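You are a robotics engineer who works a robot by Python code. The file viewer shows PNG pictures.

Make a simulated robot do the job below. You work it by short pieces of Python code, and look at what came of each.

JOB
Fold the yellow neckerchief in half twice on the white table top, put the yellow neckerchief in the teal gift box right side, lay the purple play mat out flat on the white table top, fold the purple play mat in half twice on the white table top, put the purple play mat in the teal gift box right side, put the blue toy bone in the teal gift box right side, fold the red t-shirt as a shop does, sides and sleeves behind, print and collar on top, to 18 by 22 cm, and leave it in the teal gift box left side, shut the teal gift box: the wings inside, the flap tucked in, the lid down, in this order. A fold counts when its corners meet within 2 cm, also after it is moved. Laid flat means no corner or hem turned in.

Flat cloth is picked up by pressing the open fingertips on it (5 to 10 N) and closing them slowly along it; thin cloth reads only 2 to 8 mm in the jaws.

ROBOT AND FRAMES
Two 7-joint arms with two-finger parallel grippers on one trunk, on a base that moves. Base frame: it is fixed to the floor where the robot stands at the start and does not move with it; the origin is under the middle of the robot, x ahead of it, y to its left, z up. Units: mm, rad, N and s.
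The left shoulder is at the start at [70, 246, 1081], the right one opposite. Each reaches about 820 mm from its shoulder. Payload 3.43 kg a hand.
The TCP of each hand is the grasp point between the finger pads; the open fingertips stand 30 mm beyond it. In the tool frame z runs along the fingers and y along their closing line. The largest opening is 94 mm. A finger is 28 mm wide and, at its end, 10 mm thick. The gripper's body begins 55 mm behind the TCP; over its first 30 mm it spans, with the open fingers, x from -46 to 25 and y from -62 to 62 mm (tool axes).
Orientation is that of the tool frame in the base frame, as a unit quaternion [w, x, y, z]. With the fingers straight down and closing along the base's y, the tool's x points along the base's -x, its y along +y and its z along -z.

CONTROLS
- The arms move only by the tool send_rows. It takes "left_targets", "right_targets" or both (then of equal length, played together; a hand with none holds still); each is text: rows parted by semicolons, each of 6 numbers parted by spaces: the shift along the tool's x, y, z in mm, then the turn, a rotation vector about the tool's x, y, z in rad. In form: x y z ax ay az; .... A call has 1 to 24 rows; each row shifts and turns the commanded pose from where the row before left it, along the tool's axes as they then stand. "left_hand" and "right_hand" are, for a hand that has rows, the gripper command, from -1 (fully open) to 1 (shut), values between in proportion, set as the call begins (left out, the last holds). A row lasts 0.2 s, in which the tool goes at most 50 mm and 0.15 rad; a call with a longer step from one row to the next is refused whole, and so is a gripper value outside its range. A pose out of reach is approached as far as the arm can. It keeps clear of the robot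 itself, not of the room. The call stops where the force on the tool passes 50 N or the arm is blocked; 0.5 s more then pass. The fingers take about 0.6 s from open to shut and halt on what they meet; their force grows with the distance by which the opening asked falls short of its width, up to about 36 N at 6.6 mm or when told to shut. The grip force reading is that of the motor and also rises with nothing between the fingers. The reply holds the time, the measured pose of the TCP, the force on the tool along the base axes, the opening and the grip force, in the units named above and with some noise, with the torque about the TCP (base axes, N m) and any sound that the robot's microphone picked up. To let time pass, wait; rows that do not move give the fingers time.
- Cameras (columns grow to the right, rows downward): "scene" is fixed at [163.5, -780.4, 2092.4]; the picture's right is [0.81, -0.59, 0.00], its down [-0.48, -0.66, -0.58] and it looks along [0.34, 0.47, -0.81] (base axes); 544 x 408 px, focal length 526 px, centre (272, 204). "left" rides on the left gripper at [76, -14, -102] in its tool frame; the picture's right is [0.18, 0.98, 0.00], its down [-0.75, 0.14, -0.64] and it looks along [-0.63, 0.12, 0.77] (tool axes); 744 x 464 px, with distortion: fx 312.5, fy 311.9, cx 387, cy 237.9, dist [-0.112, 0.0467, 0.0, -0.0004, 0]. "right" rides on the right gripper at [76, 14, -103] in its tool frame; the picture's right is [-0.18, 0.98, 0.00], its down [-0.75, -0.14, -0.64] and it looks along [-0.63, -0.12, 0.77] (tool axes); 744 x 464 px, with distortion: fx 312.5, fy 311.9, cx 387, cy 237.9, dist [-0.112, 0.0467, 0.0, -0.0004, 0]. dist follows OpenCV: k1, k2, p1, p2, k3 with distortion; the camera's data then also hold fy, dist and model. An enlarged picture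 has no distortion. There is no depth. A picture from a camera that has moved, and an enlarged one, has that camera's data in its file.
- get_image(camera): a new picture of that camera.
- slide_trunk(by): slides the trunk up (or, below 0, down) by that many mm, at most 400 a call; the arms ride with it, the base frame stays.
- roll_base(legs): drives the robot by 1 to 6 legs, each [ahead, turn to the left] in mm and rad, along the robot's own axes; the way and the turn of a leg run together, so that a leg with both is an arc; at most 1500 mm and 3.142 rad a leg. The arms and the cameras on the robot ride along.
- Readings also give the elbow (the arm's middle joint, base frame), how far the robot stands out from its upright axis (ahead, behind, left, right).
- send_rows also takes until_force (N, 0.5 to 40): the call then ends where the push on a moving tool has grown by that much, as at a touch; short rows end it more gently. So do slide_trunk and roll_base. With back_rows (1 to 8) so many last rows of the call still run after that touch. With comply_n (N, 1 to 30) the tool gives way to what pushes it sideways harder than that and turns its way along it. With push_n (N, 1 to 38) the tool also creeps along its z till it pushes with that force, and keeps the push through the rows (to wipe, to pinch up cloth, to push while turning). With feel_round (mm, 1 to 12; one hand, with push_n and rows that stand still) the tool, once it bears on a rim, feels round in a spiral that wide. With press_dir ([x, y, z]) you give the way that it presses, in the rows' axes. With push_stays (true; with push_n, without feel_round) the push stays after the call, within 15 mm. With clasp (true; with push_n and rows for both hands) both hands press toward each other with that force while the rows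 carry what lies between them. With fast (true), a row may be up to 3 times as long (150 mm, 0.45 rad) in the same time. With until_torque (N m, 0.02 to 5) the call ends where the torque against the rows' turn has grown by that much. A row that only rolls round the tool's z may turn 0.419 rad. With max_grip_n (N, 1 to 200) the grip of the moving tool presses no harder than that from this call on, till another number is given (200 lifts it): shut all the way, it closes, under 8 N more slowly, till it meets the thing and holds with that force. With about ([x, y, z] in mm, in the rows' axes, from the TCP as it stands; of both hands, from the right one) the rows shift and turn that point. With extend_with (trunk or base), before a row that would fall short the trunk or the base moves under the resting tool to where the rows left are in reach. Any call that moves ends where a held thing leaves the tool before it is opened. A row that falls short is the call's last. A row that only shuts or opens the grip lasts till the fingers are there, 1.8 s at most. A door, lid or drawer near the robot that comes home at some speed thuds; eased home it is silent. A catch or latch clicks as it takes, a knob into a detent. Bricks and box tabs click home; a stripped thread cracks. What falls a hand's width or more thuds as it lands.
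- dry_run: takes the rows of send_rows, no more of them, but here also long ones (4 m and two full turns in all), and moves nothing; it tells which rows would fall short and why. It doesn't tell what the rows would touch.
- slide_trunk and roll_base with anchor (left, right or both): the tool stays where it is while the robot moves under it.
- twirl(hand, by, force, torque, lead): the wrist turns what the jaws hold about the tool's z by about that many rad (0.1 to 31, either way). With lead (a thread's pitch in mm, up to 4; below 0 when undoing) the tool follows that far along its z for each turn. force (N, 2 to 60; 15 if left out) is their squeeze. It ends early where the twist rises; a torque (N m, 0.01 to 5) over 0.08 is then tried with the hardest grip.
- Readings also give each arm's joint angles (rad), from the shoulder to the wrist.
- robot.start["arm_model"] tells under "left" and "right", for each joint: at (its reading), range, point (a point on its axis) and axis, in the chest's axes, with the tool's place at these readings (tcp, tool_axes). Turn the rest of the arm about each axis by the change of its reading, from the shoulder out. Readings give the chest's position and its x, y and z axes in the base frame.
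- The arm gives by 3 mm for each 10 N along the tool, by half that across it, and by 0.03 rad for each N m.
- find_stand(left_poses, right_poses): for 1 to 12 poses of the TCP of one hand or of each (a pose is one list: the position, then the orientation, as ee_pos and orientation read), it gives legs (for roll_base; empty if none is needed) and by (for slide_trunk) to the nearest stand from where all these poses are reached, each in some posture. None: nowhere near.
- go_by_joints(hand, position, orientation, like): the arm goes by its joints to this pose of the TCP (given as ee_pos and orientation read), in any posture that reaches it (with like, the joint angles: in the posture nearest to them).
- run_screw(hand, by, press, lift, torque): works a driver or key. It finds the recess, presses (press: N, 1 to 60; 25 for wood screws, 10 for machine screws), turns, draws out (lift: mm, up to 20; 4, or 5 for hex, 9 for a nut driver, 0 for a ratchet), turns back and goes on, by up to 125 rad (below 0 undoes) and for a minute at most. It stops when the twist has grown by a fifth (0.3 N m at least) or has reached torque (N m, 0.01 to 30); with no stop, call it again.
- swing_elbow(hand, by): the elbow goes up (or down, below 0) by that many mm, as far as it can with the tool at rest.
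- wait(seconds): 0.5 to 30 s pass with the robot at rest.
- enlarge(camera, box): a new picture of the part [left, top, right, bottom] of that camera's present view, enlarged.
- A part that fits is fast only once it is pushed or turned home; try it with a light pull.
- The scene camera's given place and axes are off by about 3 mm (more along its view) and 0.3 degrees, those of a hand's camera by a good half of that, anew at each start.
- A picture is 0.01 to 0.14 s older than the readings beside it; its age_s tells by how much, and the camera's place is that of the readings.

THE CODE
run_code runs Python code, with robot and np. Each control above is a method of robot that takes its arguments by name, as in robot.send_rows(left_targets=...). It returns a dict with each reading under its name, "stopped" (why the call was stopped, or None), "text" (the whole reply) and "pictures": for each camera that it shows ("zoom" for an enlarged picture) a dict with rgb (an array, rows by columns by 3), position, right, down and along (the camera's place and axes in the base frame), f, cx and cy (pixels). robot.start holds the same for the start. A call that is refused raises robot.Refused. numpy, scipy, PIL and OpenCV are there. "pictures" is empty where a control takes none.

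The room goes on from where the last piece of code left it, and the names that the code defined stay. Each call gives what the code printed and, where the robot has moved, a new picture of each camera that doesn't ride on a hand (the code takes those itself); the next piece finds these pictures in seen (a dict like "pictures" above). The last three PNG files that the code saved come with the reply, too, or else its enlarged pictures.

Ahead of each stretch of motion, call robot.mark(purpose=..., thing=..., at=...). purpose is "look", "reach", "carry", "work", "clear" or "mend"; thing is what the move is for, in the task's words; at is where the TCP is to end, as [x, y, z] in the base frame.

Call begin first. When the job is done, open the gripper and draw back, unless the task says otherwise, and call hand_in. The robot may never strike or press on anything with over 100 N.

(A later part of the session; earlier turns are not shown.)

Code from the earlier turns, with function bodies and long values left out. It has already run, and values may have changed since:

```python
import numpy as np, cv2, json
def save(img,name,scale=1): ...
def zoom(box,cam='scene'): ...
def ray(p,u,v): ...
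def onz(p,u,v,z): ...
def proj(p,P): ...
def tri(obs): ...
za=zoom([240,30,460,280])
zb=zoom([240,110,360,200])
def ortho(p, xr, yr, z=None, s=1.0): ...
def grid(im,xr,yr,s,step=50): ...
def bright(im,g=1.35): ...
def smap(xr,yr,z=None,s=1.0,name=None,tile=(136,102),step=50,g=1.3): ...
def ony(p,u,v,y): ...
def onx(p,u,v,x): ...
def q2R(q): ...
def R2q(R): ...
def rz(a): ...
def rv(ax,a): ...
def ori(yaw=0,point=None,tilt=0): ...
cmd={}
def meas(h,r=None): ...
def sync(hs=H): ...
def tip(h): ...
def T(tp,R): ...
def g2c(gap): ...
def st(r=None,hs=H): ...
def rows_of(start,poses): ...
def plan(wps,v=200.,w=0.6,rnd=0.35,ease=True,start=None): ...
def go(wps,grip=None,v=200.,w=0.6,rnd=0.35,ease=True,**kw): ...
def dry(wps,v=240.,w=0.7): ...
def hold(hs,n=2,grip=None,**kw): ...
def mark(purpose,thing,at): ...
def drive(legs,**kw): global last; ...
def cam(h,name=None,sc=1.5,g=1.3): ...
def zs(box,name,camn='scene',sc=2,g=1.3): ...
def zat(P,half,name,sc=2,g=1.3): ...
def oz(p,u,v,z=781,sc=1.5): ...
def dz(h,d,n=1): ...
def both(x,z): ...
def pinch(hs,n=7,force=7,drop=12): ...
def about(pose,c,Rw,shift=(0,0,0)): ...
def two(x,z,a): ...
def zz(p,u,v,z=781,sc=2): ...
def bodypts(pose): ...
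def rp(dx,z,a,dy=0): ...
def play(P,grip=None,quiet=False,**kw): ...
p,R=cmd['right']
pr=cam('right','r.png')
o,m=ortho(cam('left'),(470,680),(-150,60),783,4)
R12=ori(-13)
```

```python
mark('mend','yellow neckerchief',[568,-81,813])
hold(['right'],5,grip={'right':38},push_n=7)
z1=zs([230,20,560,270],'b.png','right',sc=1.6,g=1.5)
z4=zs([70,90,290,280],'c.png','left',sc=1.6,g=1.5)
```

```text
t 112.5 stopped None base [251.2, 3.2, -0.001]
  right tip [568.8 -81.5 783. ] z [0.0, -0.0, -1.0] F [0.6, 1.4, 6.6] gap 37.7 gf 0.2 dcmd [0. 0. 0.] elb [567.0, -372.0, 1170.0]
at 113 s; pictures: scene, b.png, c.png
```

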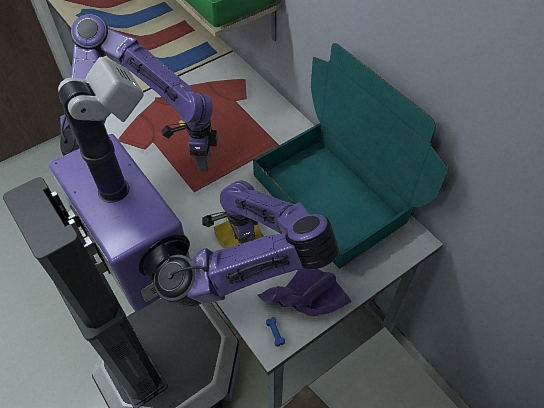

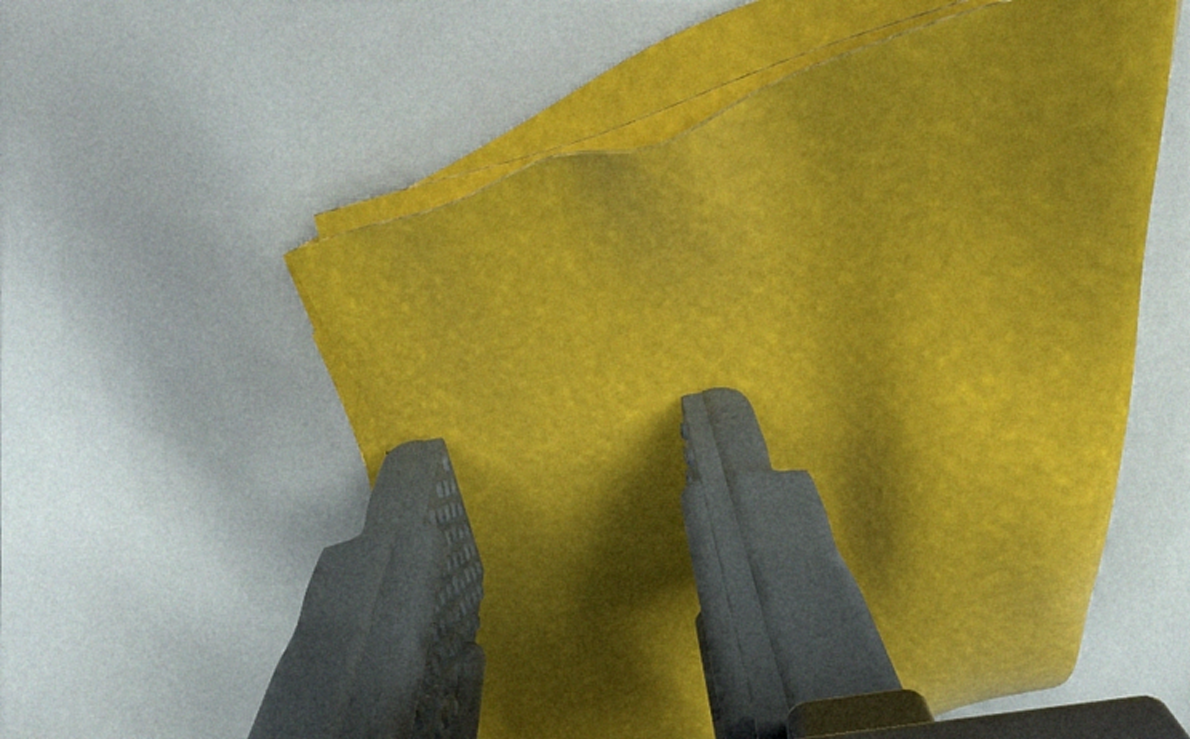

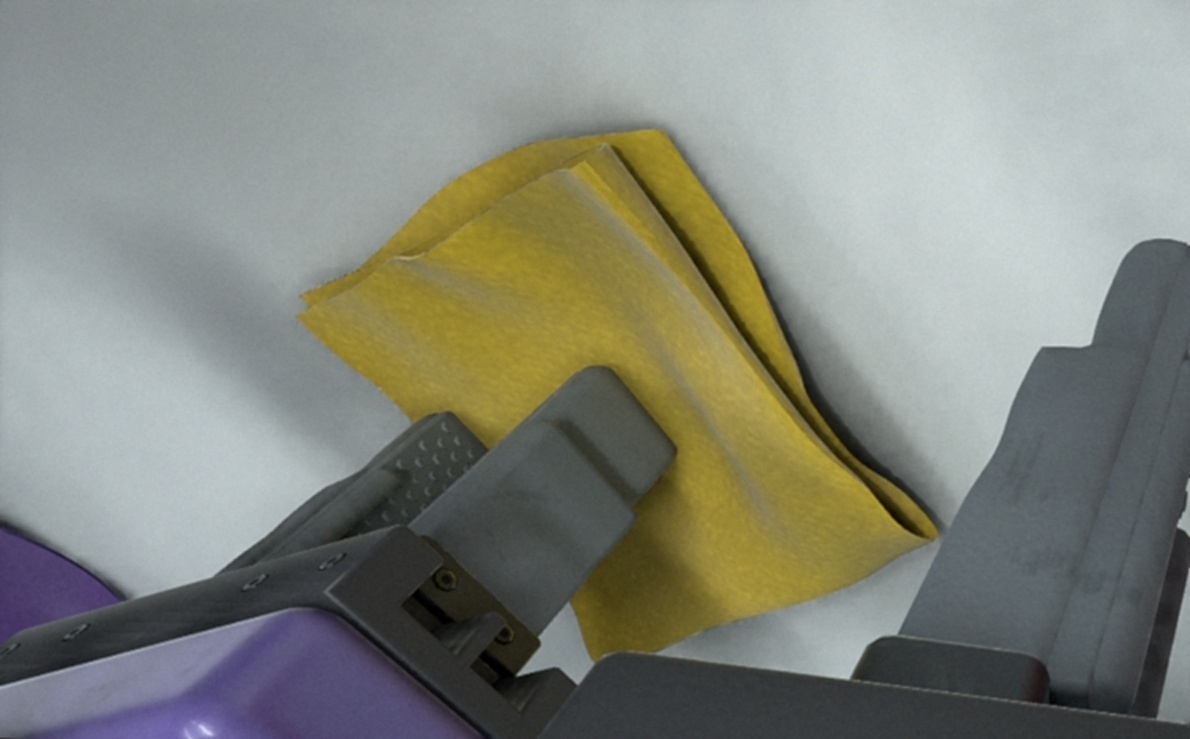

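```python
print([zz(z1,u,v,783,1.6) for u,v in((286,255),(315,215),(312,330))])
mark('clear','yellow neckerchief',[600,-170,880])
p,R=cmd['right']
go({'right':[(p+[0,0,25],R),T([620,-150,860],ori(20))]},grip=None,v=150)
mark('reach','yellow neckerchief',[390,-150,890])
drive([[-230,0]])
M=smap((380,700),(-200,80),z=783,s=3,name='map.png',step=20)
```

```text
[array([ 515.9, -103.7,  783. ]), array([513. , -96.7, 783. ]), array([ 526.6, -106.5,  783. ])]
t 114.5 stopped None base [251.2, 3.2, -0.001]
  right tip [ 620.  -150.8  857. ] z [-0.01, 0.0, -1.0] F [-0.1, 0.4, 0.0] gap 37.9 gf 0.0 dcmd [-0.2  0.8  3. ] elb [505.0, -453.0, 1168.0]
t 116.6 stopped None base [16.6, 2.7, -0.003]
  left tip [369.  150.2 901.1] z [0.0, -0.0, -1.0] F [-0.1, 0.3, 0.3] gap 44.2 gf 0.1 dcmd [0. 0. 0.] elb [247.0, 448.0, 1220.0]
  right tip [ 389.6 -150.6  857.7] z [-0.0, 0.0, -1.0] F [0.4, 0.2, -0.1] gap 37.9 gf 0.0 dcmd [0. 0. 0.] elb [275.0, -453.0, 1168.0]
at 117 s; pictures: scene, map.png
```

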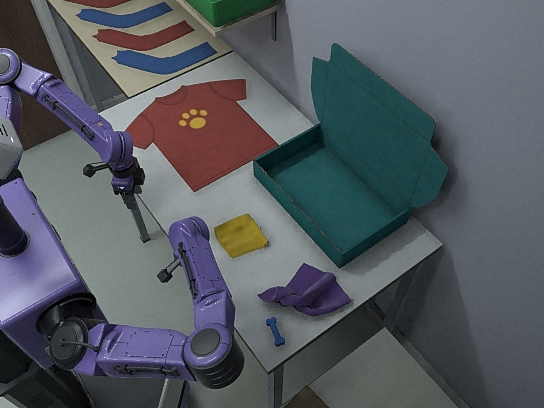

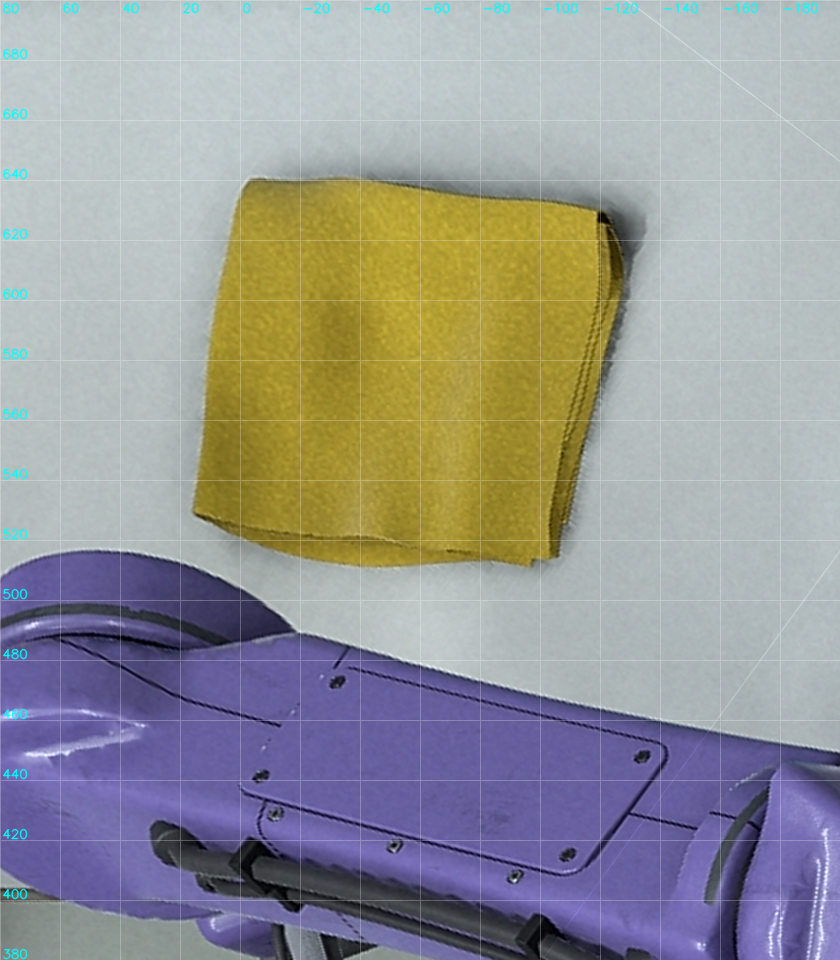

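```python
RH=ori(90,(1,0),90); RS0=ori(-6)
wp={'right':[T([345,-120,850],ori(60,(1,0),45)),T([340,-60,790],ori(88,(1,0),85)),T([345,-55,776],RH)],
    'left':[T([500,30,860],ori(-20)),T([567,-50,815],RS0),T([567,-50,793],RS0)]}
r=dry(wp)
r2=dry({'right':wp['right']+[T([400,-55,778],RH),T([400,-55,783],RH)],'left':wp['left']+[T([567,-50,783],RS0),T([425,-50,783],ori(0))]})
```

```text
right hand would fall short: row 1, 2, 3 (row 1: joint 4 at its end (1 is at the shoulder); short by 47.0 mm and 0.646 rad; another posture of the arm reaches the last pose; with extend_with the robot looks for a place from which the rows are in reach)
right hand would fall short: row 1, 2, 3, 4 (row 1: joint 4 at its end (1 is at the shoulder); short by 47.0 mm and 0.646 rad; another posture of the arm reaches the last pose; with extend_with the robot looks for a place from which the rows are in reach)
at 117 s; pictures: scene
```

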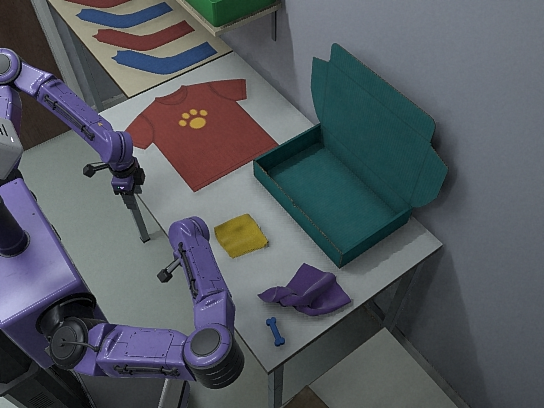

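```python
wp={'right':[T([352,-80,790],ori(55,(1,0),15)),T([358,-58,728],ori(82,(1,0),42)),T([355,-55,745],ori(90,(1,0),70)),T([350,-55,776],RH)],
    'left':[T([450,80,890],ori(-30)),T([540,-10,850],ori(-15)),T([567,-50,815],RS0),T([567,-50,793],RS0)]}
r2=dry({'right':wp['right']+[T([400,-55,778],RH),T([400,-55,783],RH)],'left':wp['left']+[T([567,-50,783],RS0),T([425,-50,783],ori(0))]})
```

```text
every row is in reach
at 117 s; pictures: scene
```

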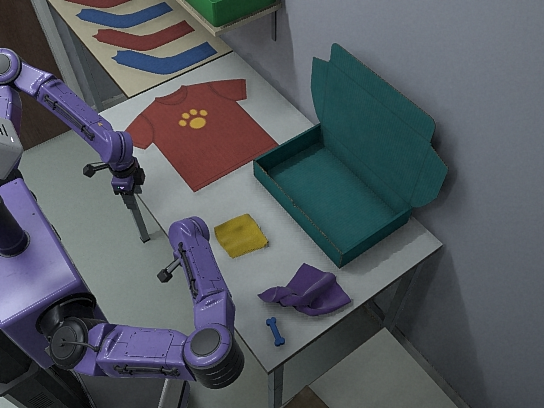

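```python
def toolpts(pose,gap):
    p,R=pose
    F=[[x,s*(gap/2+t),z] for x in(-14,14) for s in(-1,1) for t,z in((0,30),(10,30),(16,8),(16,-50))]
    return np.vstack([bodypts(pose),p+np.array(F)@R.T])
P=plan(wp,v=200,w=0.65)
B=np.vstack([toolpts(q,56) for q in P['right']]); print('max x below table top',B[B[:,2]<790][:,0].max())
if B[B[:,2]<790][:,0].max()<399:
    mark('reach','yellow neckerchief',[320,-55,776])
    play(P,grip={'right':56,'left':50})
    pr=cam('right','r.png'); pl=cam('left','l.png')
```

```text
max x below table top 391.2323026066824
t 121.3 stopped None base [16.5, 2.7, -0.003]
  right tip [350.8 -55.5 775.7] z [1.0, -0.0, -0.0] F [-2.7, 3.6, 1.2] gap 55.9 gf 0.0 dcmd [-0.8  0.5  0.3] elb [274.0, -342.0, 876.0]
  left tip [567.6 -50.1 792. ] z [-0.0, 0.0, -1.0] F [-0.4, 0.7, 0.9] gap 50.2 gf 0.1 dcmd [-0.7  0.2  1. ] elb [371.0, 192.0, 1134.0]
at 121 s; pictures: scene, r.png, l.png
```

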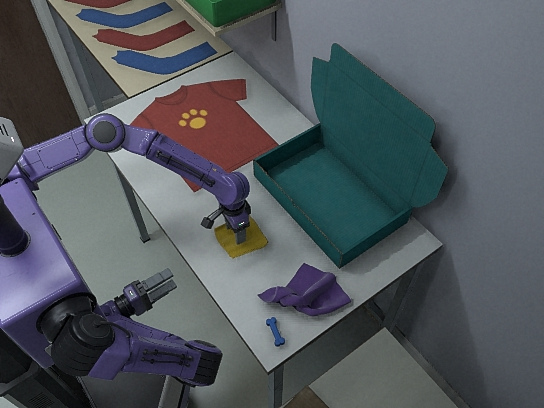

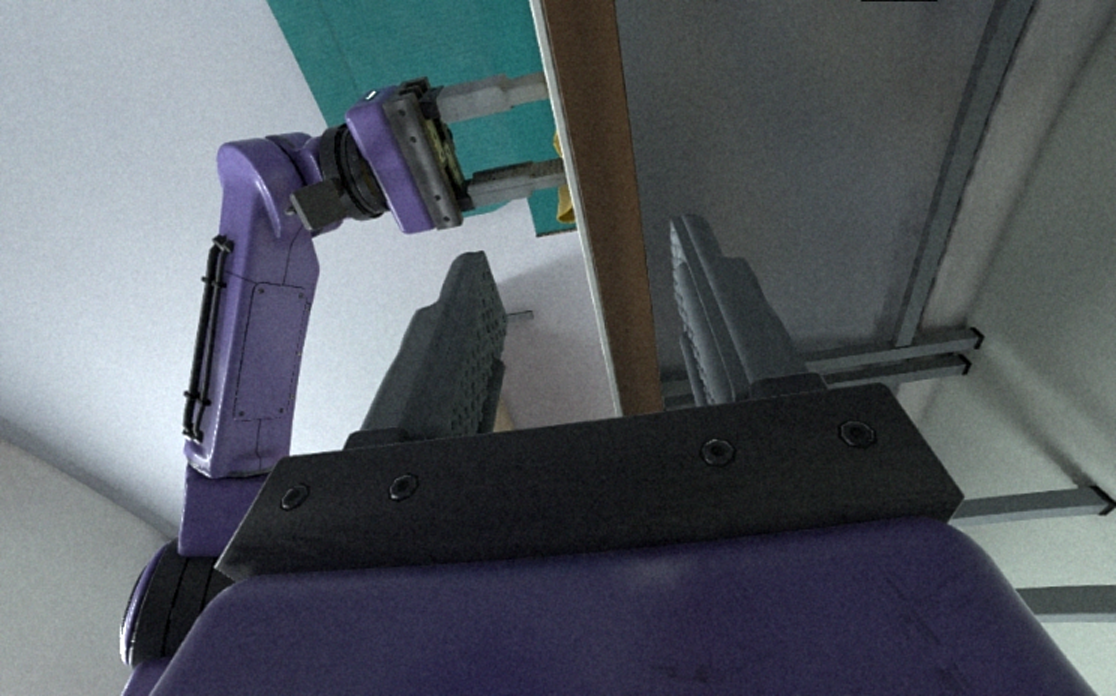

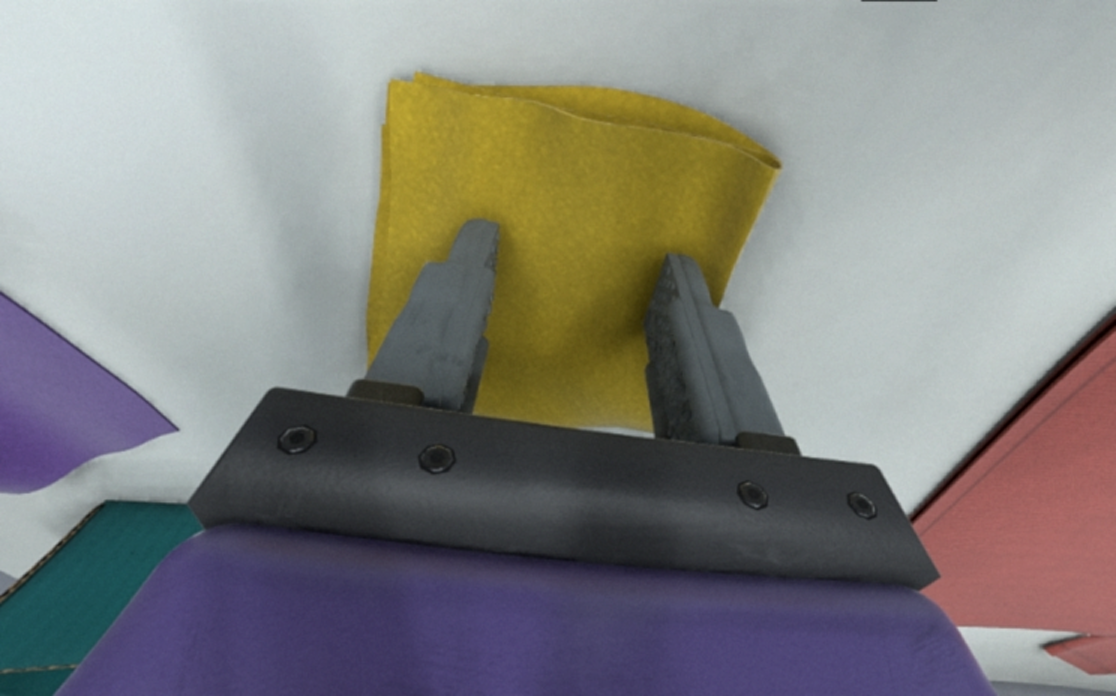

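```python
sync()
play({'left':dz('left',[0,0,-15],5)},until_force=3.5)
Lp,LR=cmd['left']
mark('carry','yellow neckerchief',[429,-50,812])
go({'left':[(Lp+[-138,0,0],rz(5)@LR)]},v=70,push_n=5)
pr=cam('right','r.png'); pl=cam('left','l.png')
z=zat([410,-50,780],40,'c.png')
```

```text
t 123.0 stopped stopped in row 5 (left hand): the force on the tool changed by as much as was asked; the commanded pose now lies on the row's line, as far along as the tool got base [16.5, 2.7, -0.003]
  left tip [567.5 -50.3 782.9] z [-0.0, 0.0, -1.0] F [0.2, 0.2, 2.2] gap 50.2 gf 0.0 dcmd [0. 0. 0.] elb [371.0, 190.0, 1129.0]
t 125.8 stopped None base [16.5, 2.7, -0.003]
  left tip [429.9 -51.1 782.5] z [0.01, -0.0, -1.0] F [0.9, 0.2, 5.8] gap 50.2 gf 0.0 dcmd [0. 0. 0.] elb [345.0, 199.0, 1211.0]
at 126 s; pictures: scene, r.png, l.png, c.png
```

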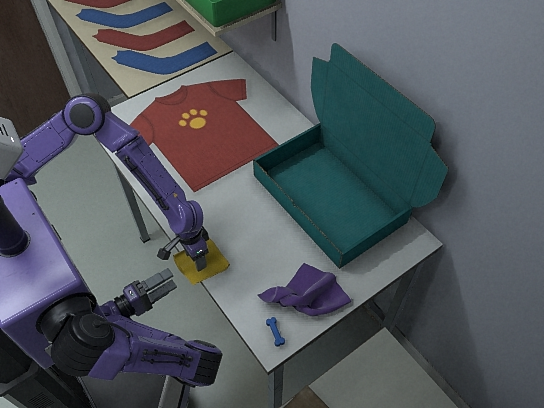

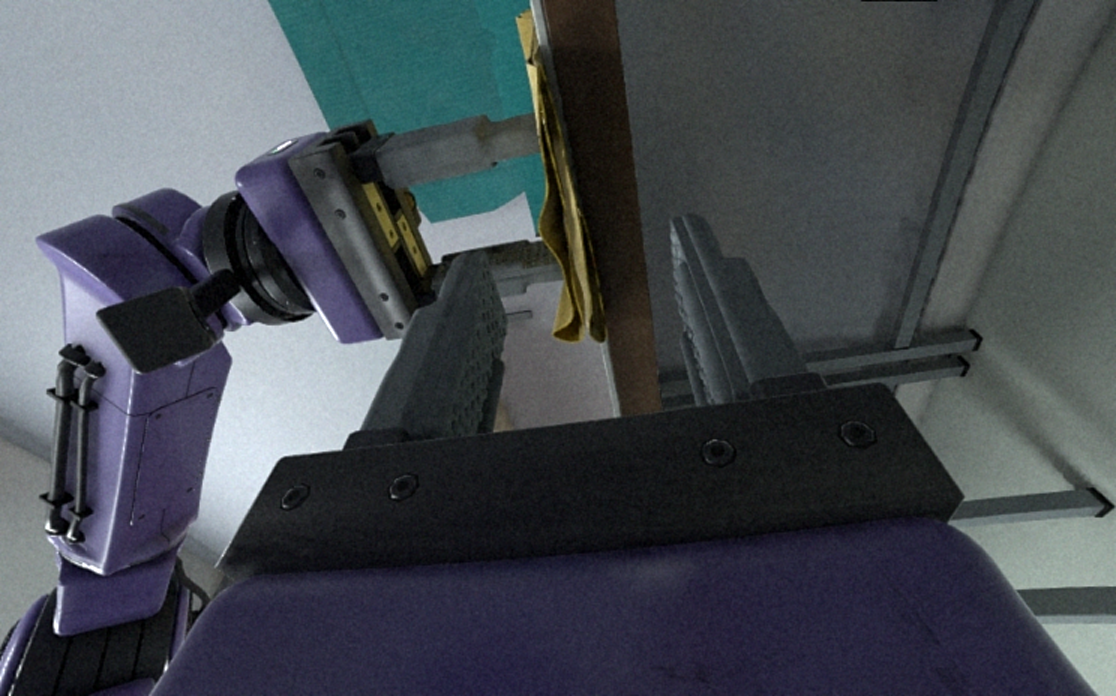

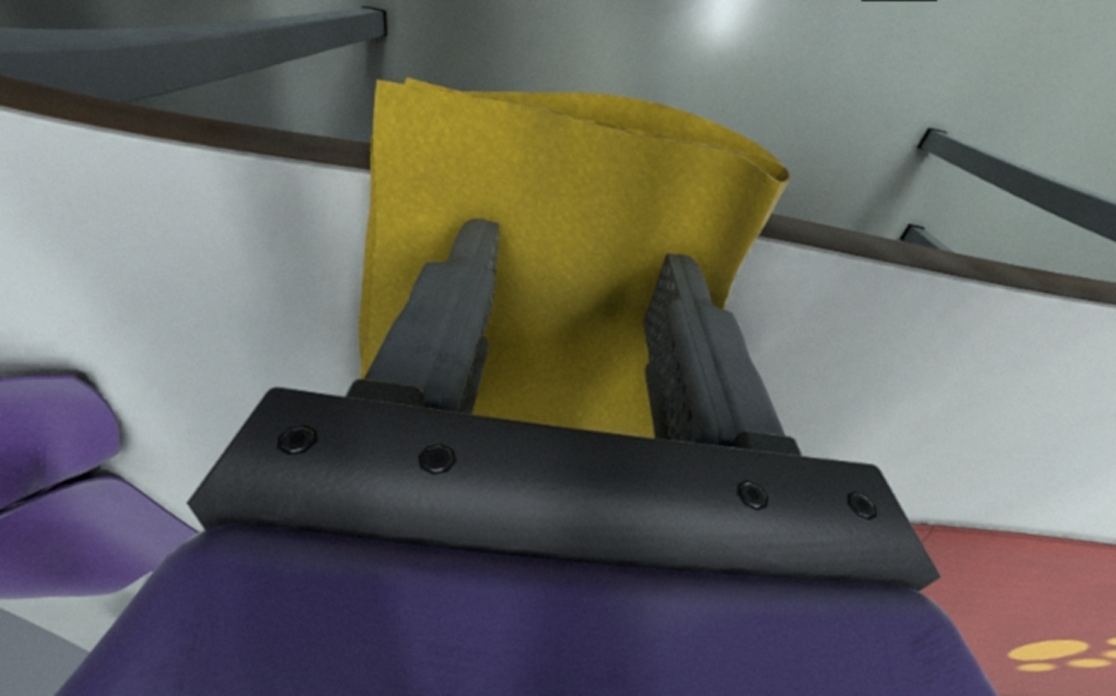

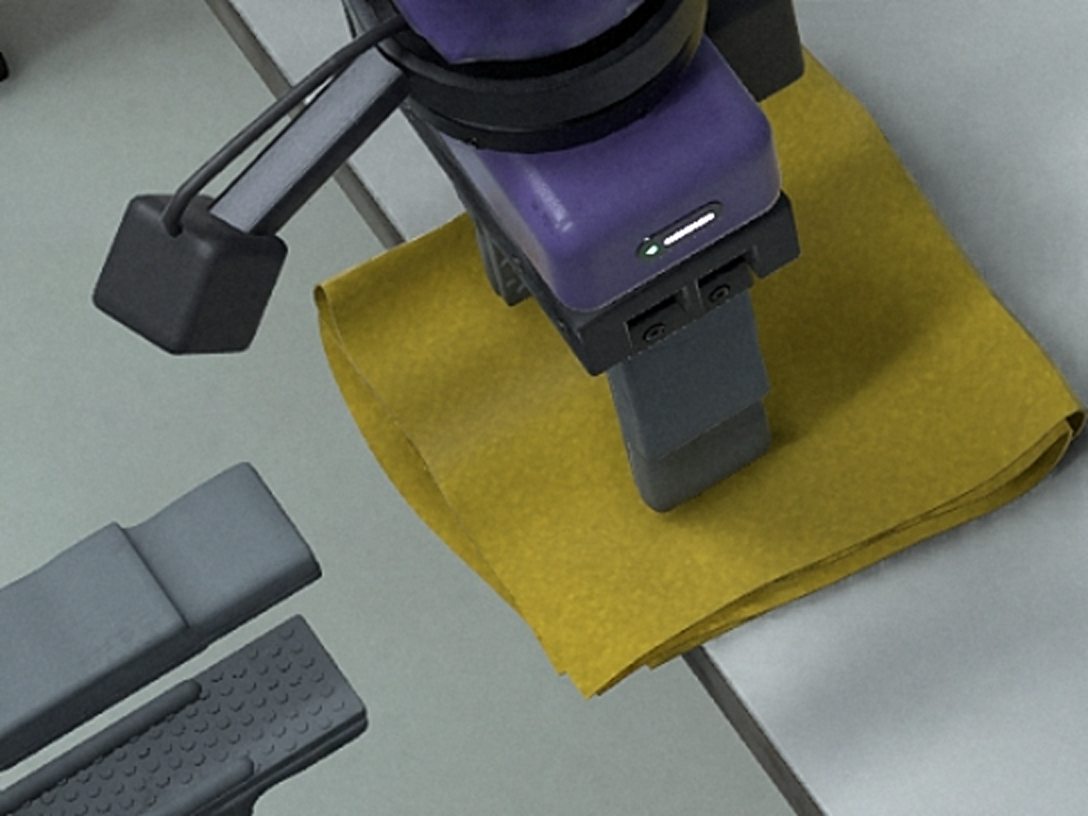

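```python
print('edge',oz(pl,368,170,780),oz(pl,760,237,780),zz(z,706,648,780),'cloth',oz(pl,377,80,783),oz(pl,560,113,785),oz(pl,560,93,782),oz(pl,789,175,785))
mark('reach','yellow neckerchief',[370,-58,783])
go({'right':[T([401,-58,783],RH)]},grip={'right':36},v=60)
hold(['right'],5,grip={'right':0},max_grip_n=30)
pr=cam('right','r.png'); pl=cam('left','l.png')
```

```text
edge [ 405.  -117.7  780. ] [405.9   1.6 780. ] [ 406.  -115.5  780. ] cloth [ 380.  -112.1  783. ] [380.4 -65.1 785. ] [376.2 -65.9 782. ] [384.5  -0.1 785. ]
t 127.5 stopped None base [16.5, 2.7, -0.003]
  right tip [400.5 -57.8 782.4] z [1.0, -0.0, -0.0] F [-2.4, 3.6, 1.0] gap 36.0 gf 0.2 dcmd [ 0.5 -0.2  0.6] elb [307.0, -341.0, 912.0]
t 129.4 stopped None base [16.5, 2.7, -0.003]
  right tip [400.2 -58.  781.9] z [1.0, -0.0, -0.01] F [-2.6, 3.4, 1.2] gap 3.1 gf 36.2 dcmd [ 0.8 -0.1  0.9] elb [307.0, -341.0, 912.0]
at 129 s; pictures: scene, r.png, l.png
```

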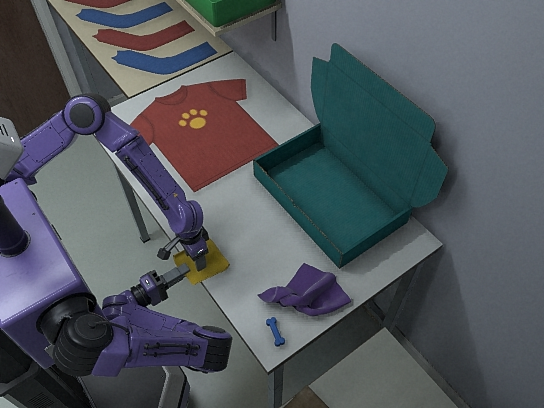

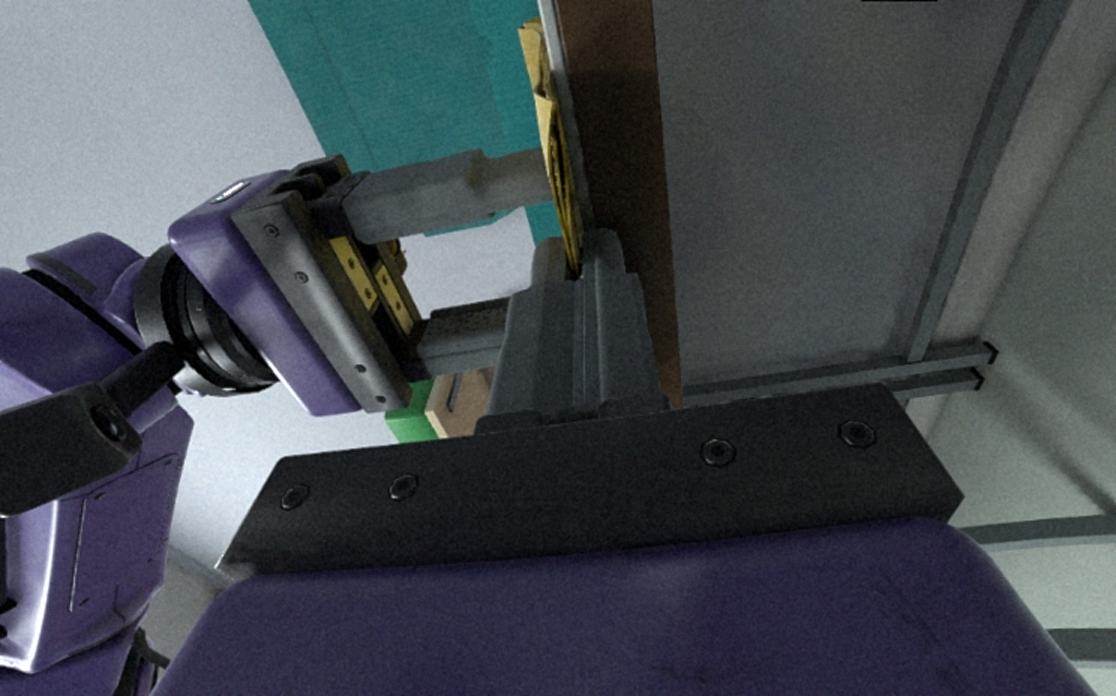

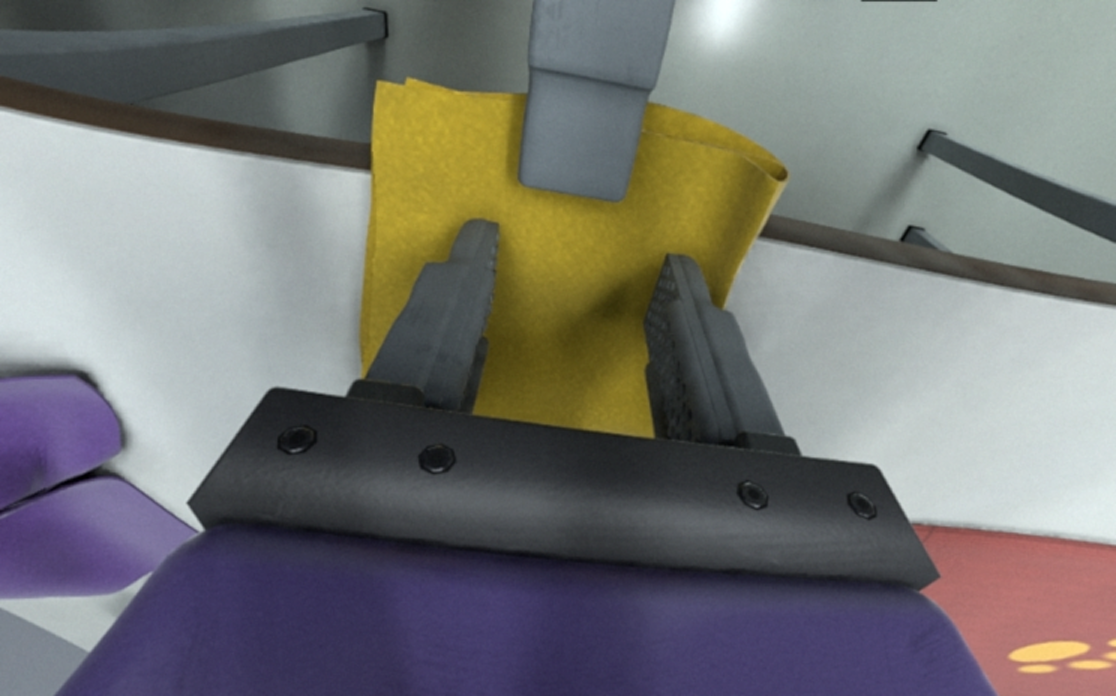

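```python
sync()
Lp,LR=cmd['left']
mark('clear','yellow neckerchief',[430,190,930])
go({'left':[(Lp+[0,3,35],LR),T([440,90,880],ori(-15)),T([440,190,900],ori(-25))]},v=200)
def RP_(p): return ori(90,(1,0),p)
wp={'right':[T([412,-58,822],RP_(62)),T([440,-60,862],RP_(42)),T([490,-75,915],RP_(30)),T([600,-190,985],RP_(30))]}
r=dry(wp)
if 'every row' in r['text']:
    mark('carry','yellow neckerchief',[585,-190,1011])
    go(wp,v=150,w=0.6)
    pr=cam('right','r.png'); z=zat([610,-190,940],45,'c.png')
```

```text
t 131.8 stopped None base [16.5, 2.7, -0.003]
  left tip [441.1 189.8 899.6] z [-0.0, 0.01, -1.0] F [-0.6, -0.2, -0.2] gap 50.2 gf 0.1 dcmd [-1.2  0.4  0.4] elb [246.0, 435.0, 1237.0]
every row is in reach
t 135.7 stopped None base [16.5, 2.7, -0.003]
  right tip [ 599.6 -188.3  987.3] z [0.5, -0.0, -0.86] F [-0.5, 1.7, 0.2] gap 3.1 gf 36.2 dcmd [ 0.5 -1.8 -2.2] elb [301.0, -447.0, 1076.0]
at 136 s; pictures: scene, r.png, c.png
```

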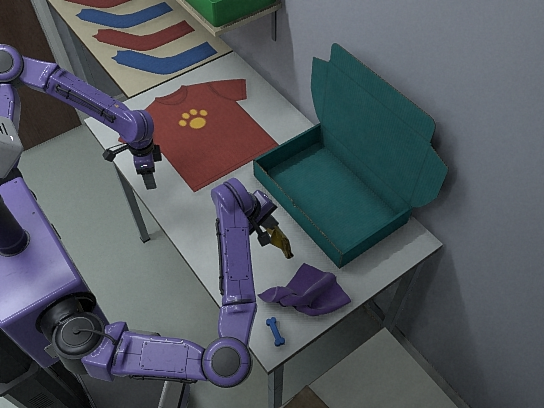

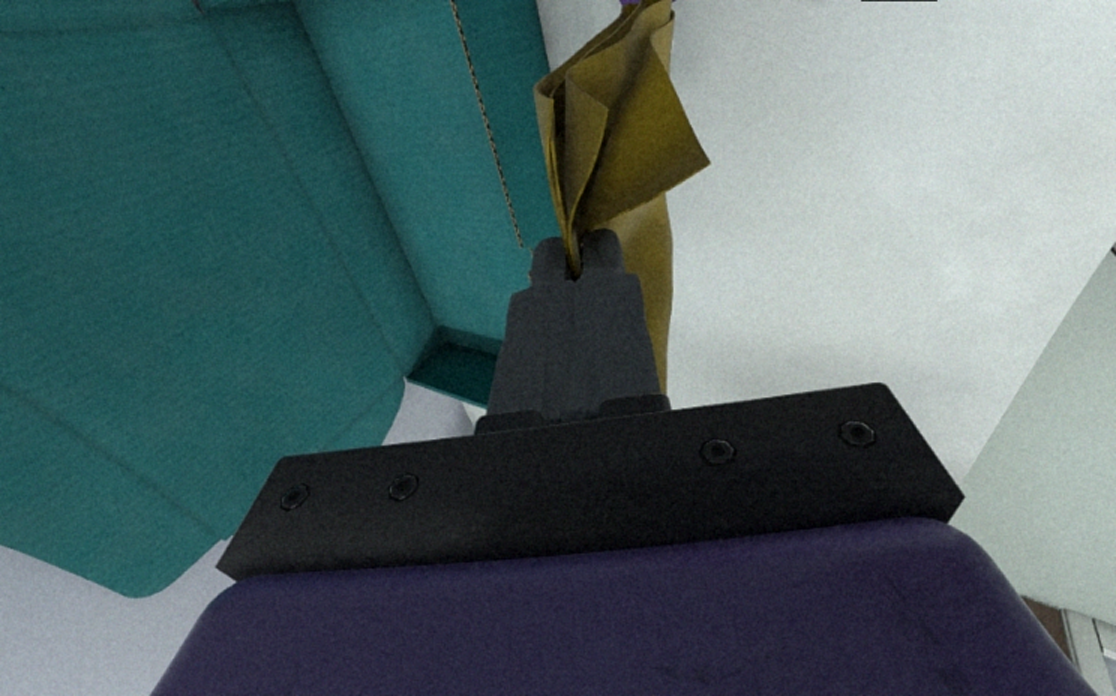

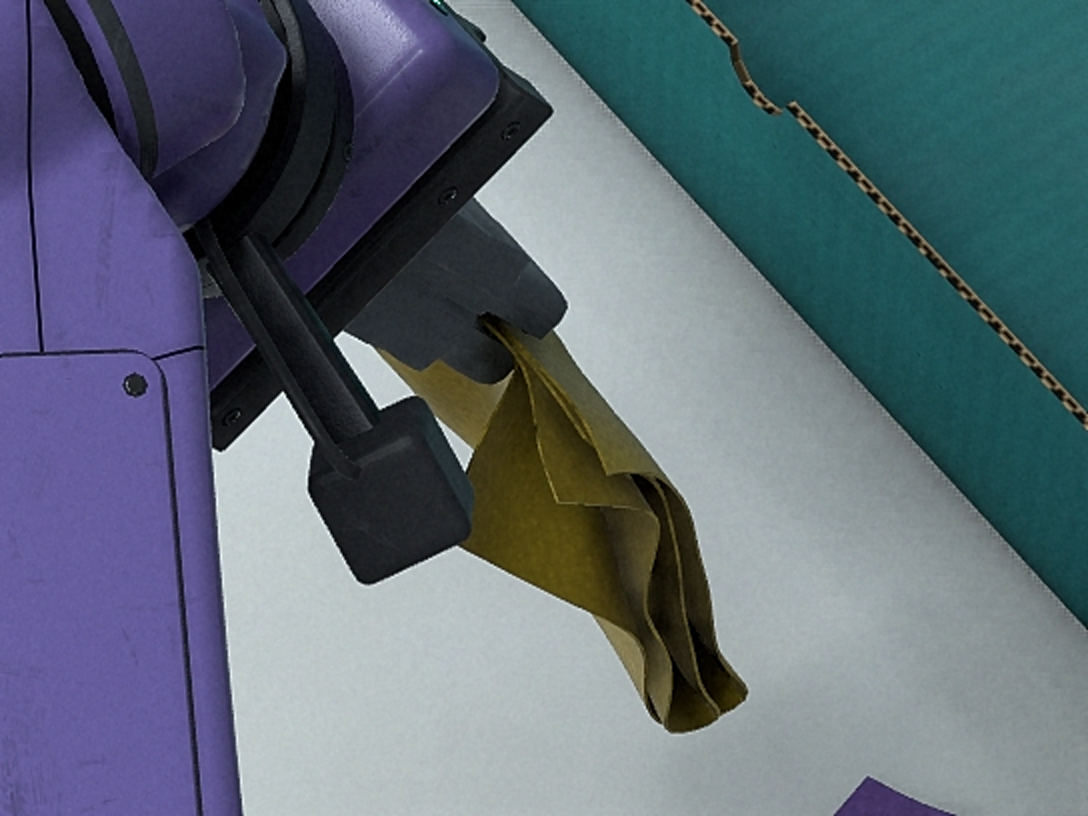

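```python
sync()
print('lid top-left',tri([(pr,222/1.5,541/1.5),(za,477/2,100/2)]),'hinge left',tri([(pr,404/1.5,377/1.5),(za,449/2,305/2)]),'floor back-left',tri([(pr,437/1.5,326/1.5),(zb,716/2,285/2)]))
mark('carry','yellow neckerchief',[640,-160,1015])
wp={'right':[T([620,-165,985],ori(0,(0,-1),6))]}
r=dry(wp)
if 'every row' in r['text']:
    go(wp,v=120,w=0.6)
    drive([[255,0]])
    pr=cam('right','r.png'); z=zat([875,-165,940],45,'c.png')
```

```text
lid top-left (array([1003.1,   91. , 1121.9]), [3.8, 3.8]) hinge left (array([1005.8,   99.6,  860.8]), [5.5, 5.5]) floor back-left (array([997.5,  78.9, 788.7]), [15.6, 15.6])
every row is in reach
t 139.7 stopped None base [16.5, 2.7, -0.003]
  right tip [ 620.3 -165.4  985.2] z [0.0, -0.11, -0.99] F [0.3, -0.1, 0.2] gap 3.1 gf 35.8 dcmd [-0.2  0.3 -0.2] elb [355.0, -343.0, 1151.0]
t 141.4 stopped None base [274.0, -1.6, 0.001]
  left tip [697.3 190.9 898. ] z [-0.01, 0.01, -1.0] F [0.0, 0.3, -0.5] gap 50.2 gf 0.1 dcmd [0. 0. 0.] elb [500.0, 435.0, 1237.0]
  right tip [ 877.1 -164.2  983.3] z [-0.0, -0.11, -0.99] F [0.6, 0.3, 0.1] gap 3.1 gf 36.2 dcmd [0. 0. 0.] elb [610.0, -342.0, 1151.0]
at 142 s; pictures: scene, r.png, c.png
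```

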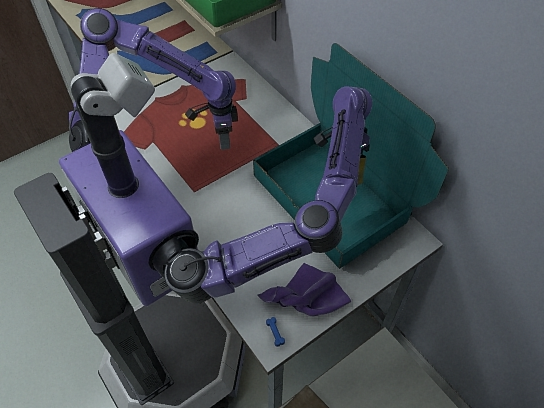

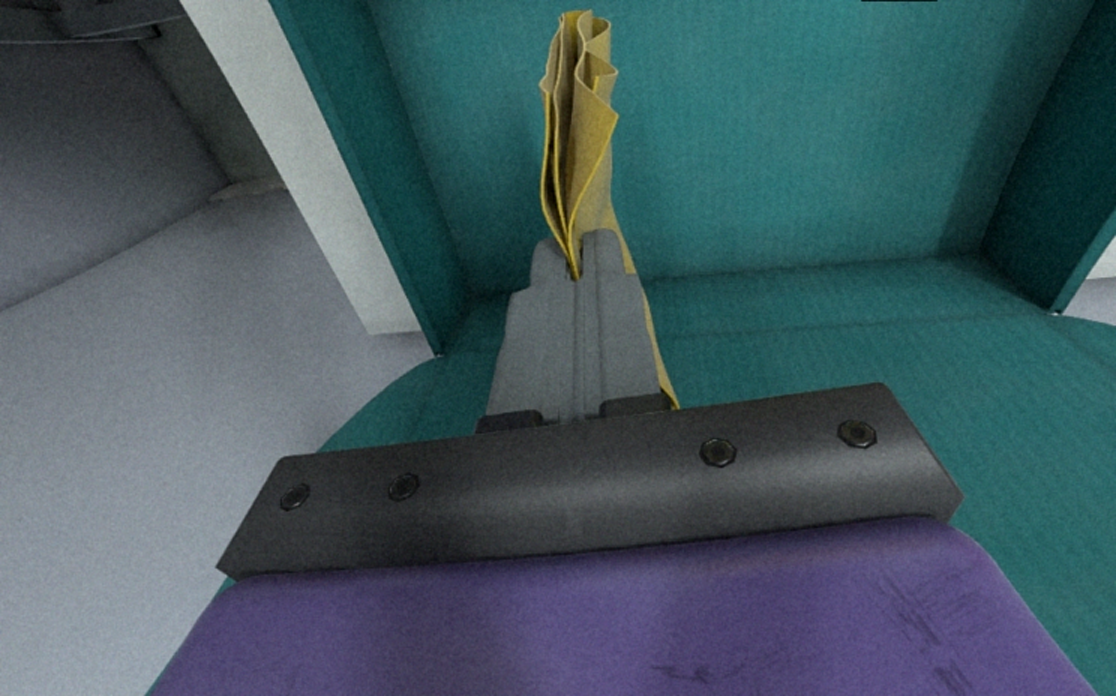

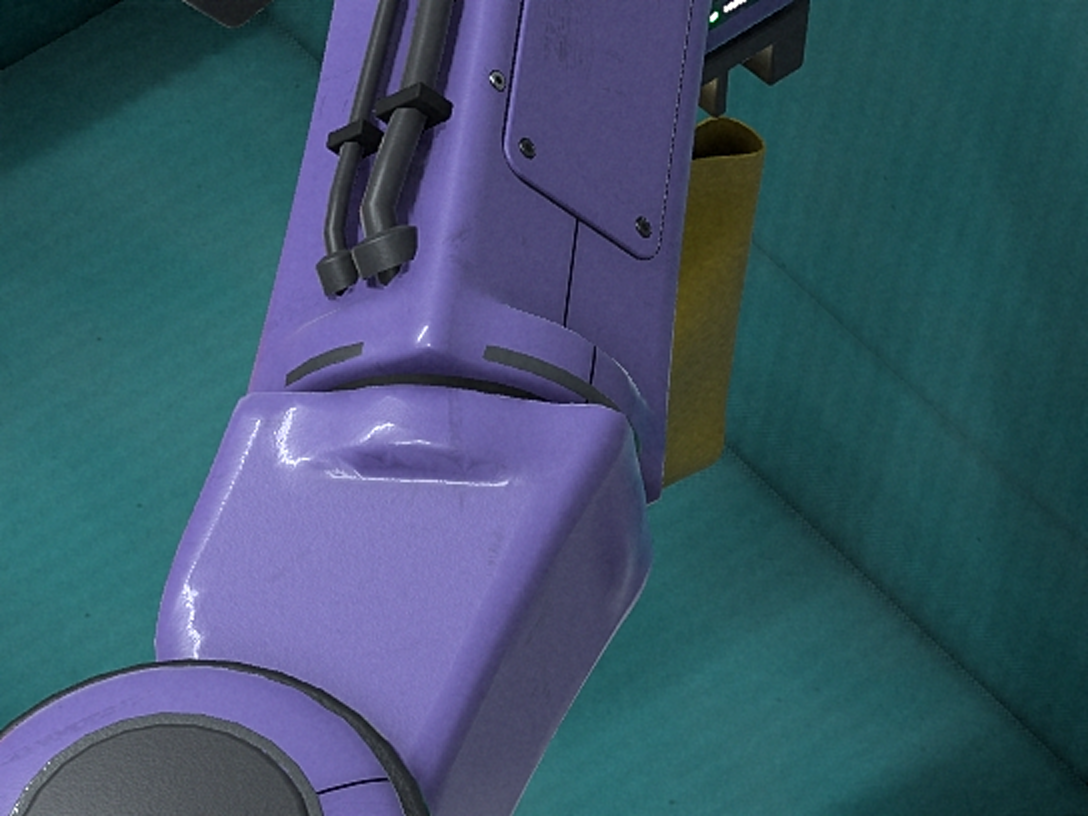

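```python
print('floor corners',oz(pr,470,295,783),oz(pr,985,254,783),'right wall foot',oz(pr,385,60,783),'top',oz(pr,437,356,858),oz(pr,1057,313,858))
wp={'right':[T([920,-135,910],ori(0,(0,1),8)),T([922,-168,870],ori(0,(0,1),14)),T([922,-215,828],ori(0,(0,1),10)),T([922,-252,794],ori(0))]}
P=plan(wp,v=100)
B=np.vstack([toolpts(q,3) for q in P['right']]); print(B[:,0].max(), B[B[:,1]<-290][:,2].min())
r=dry(wp)
if 'every row' in r['text']:
    mark('carry','yellow neckerchief',[922,-252,824])
    play(P)
    pr=cam('right','r.png'); z=zat([930,-200,790],45,'c.png')
```

```text
floor corners [ 999.  -307.1  783. ] [1004.1  103.8  783. ] right wall foot [ 813.6 -305.4  783. ] top [1005.  -313.8  858. ] [1006.1  106.7  858. ]
977.0 879.0
every row is in reach
t 145.9 stopped None base [273.6, -1.6, 0.001]
  right tip [ 919.3 -251.8  796.5] z [0.0, 0.0, -1.0] F [0.1, 0.6, 0.4] gap 3.1 gf 36.0 dcmd [ 2.8 -0.1 -2.5] elb [606.0, -369.0, 1050.0]
at 146 s; pictures: scene, r.png, c.png
```

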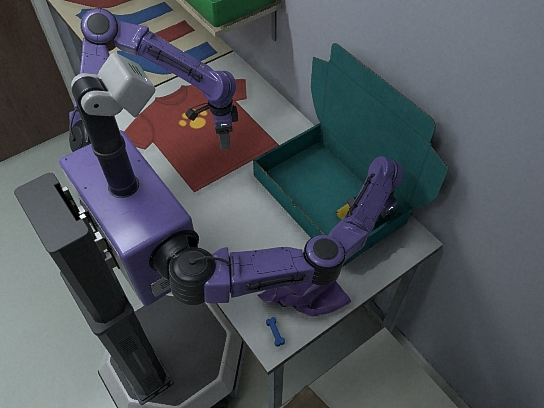

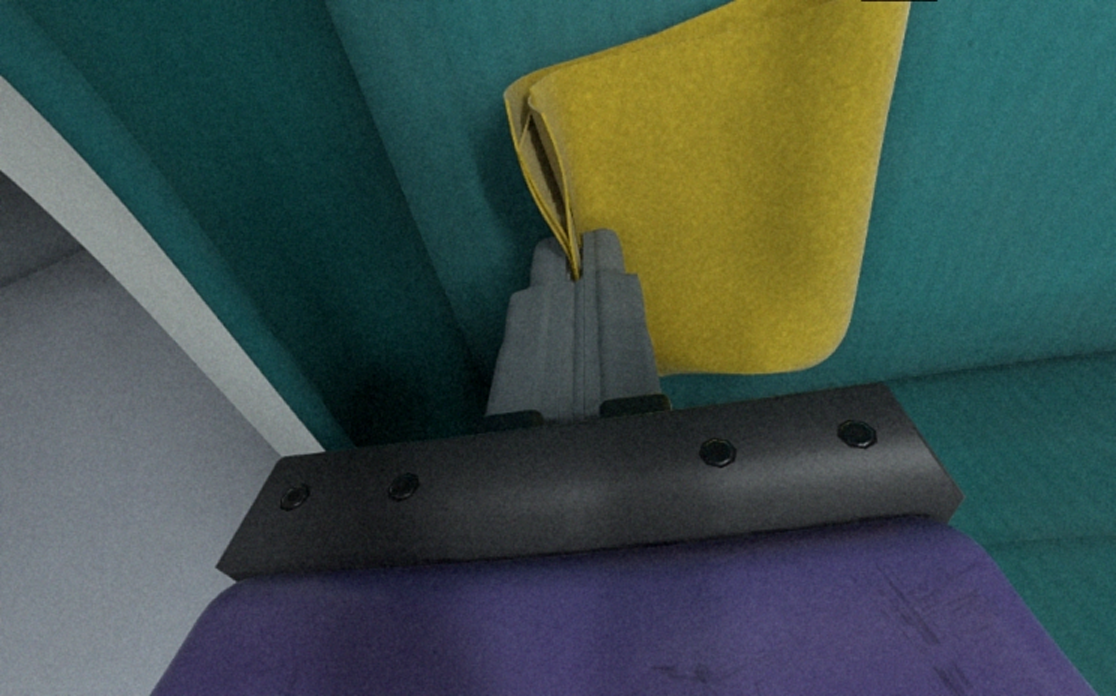

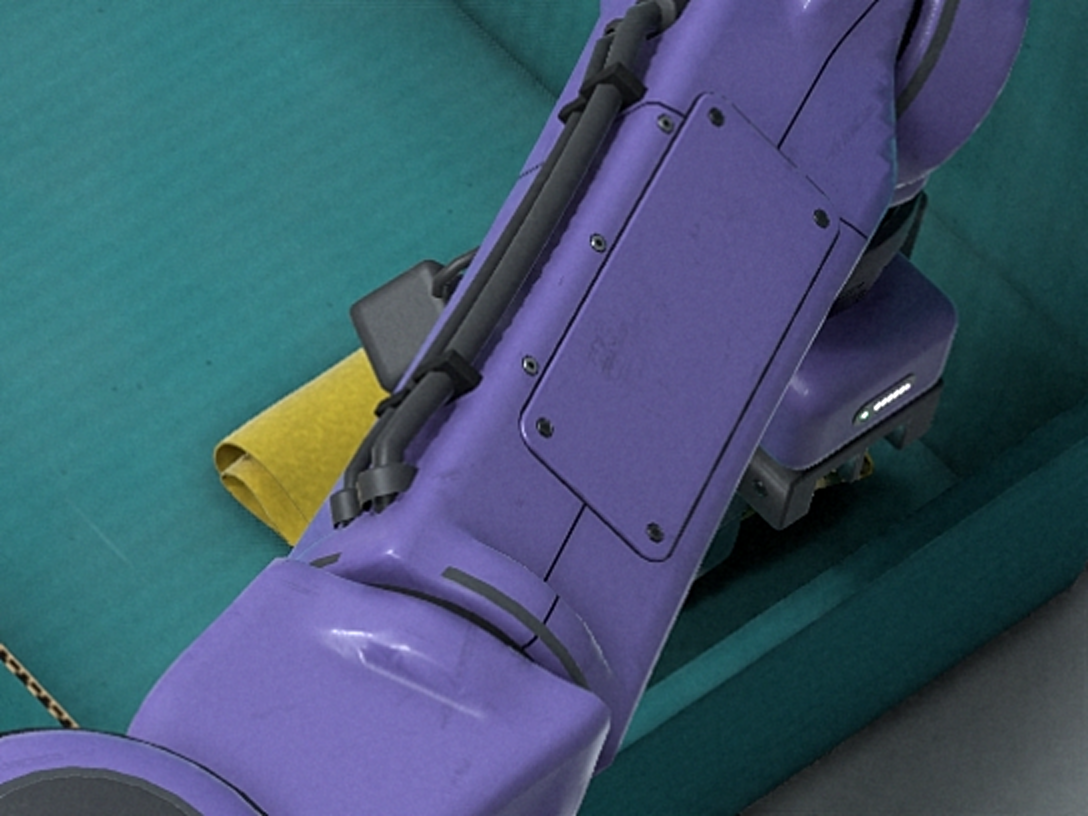

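```python
sync()
p,R=cmd['right']
mark('clear','yellow neckerchief',[860,-230,930])
go({'right':[(p+[0,-3,0],R)]},grip={'right':20},v=6,ease=False,quiet=True)
go({'right':[(p+[0,-14,8],R),(p+[0,-16,30],R),T([895,-245,870],ori(0))]},v=70)
pr=cam('right','r.png'); z1=zs([230,0,560,250],'a.png','right',sc=1.6,g=1.5)
```

```text
t 149.2 stopped None base [273.6, -1.6, 0.001]
  right tip [ 894.5 -245.2  869.7] z [-0.0, -0.0, -1.0] F [0.2, -0.1, 0.1] gap 20.2 gf 0.0 dcmd [0.4 0.1 0.3] elb [594.0, -394.0, 1085.0]
at 149 s; pictures: scene, r.png, a.png
```

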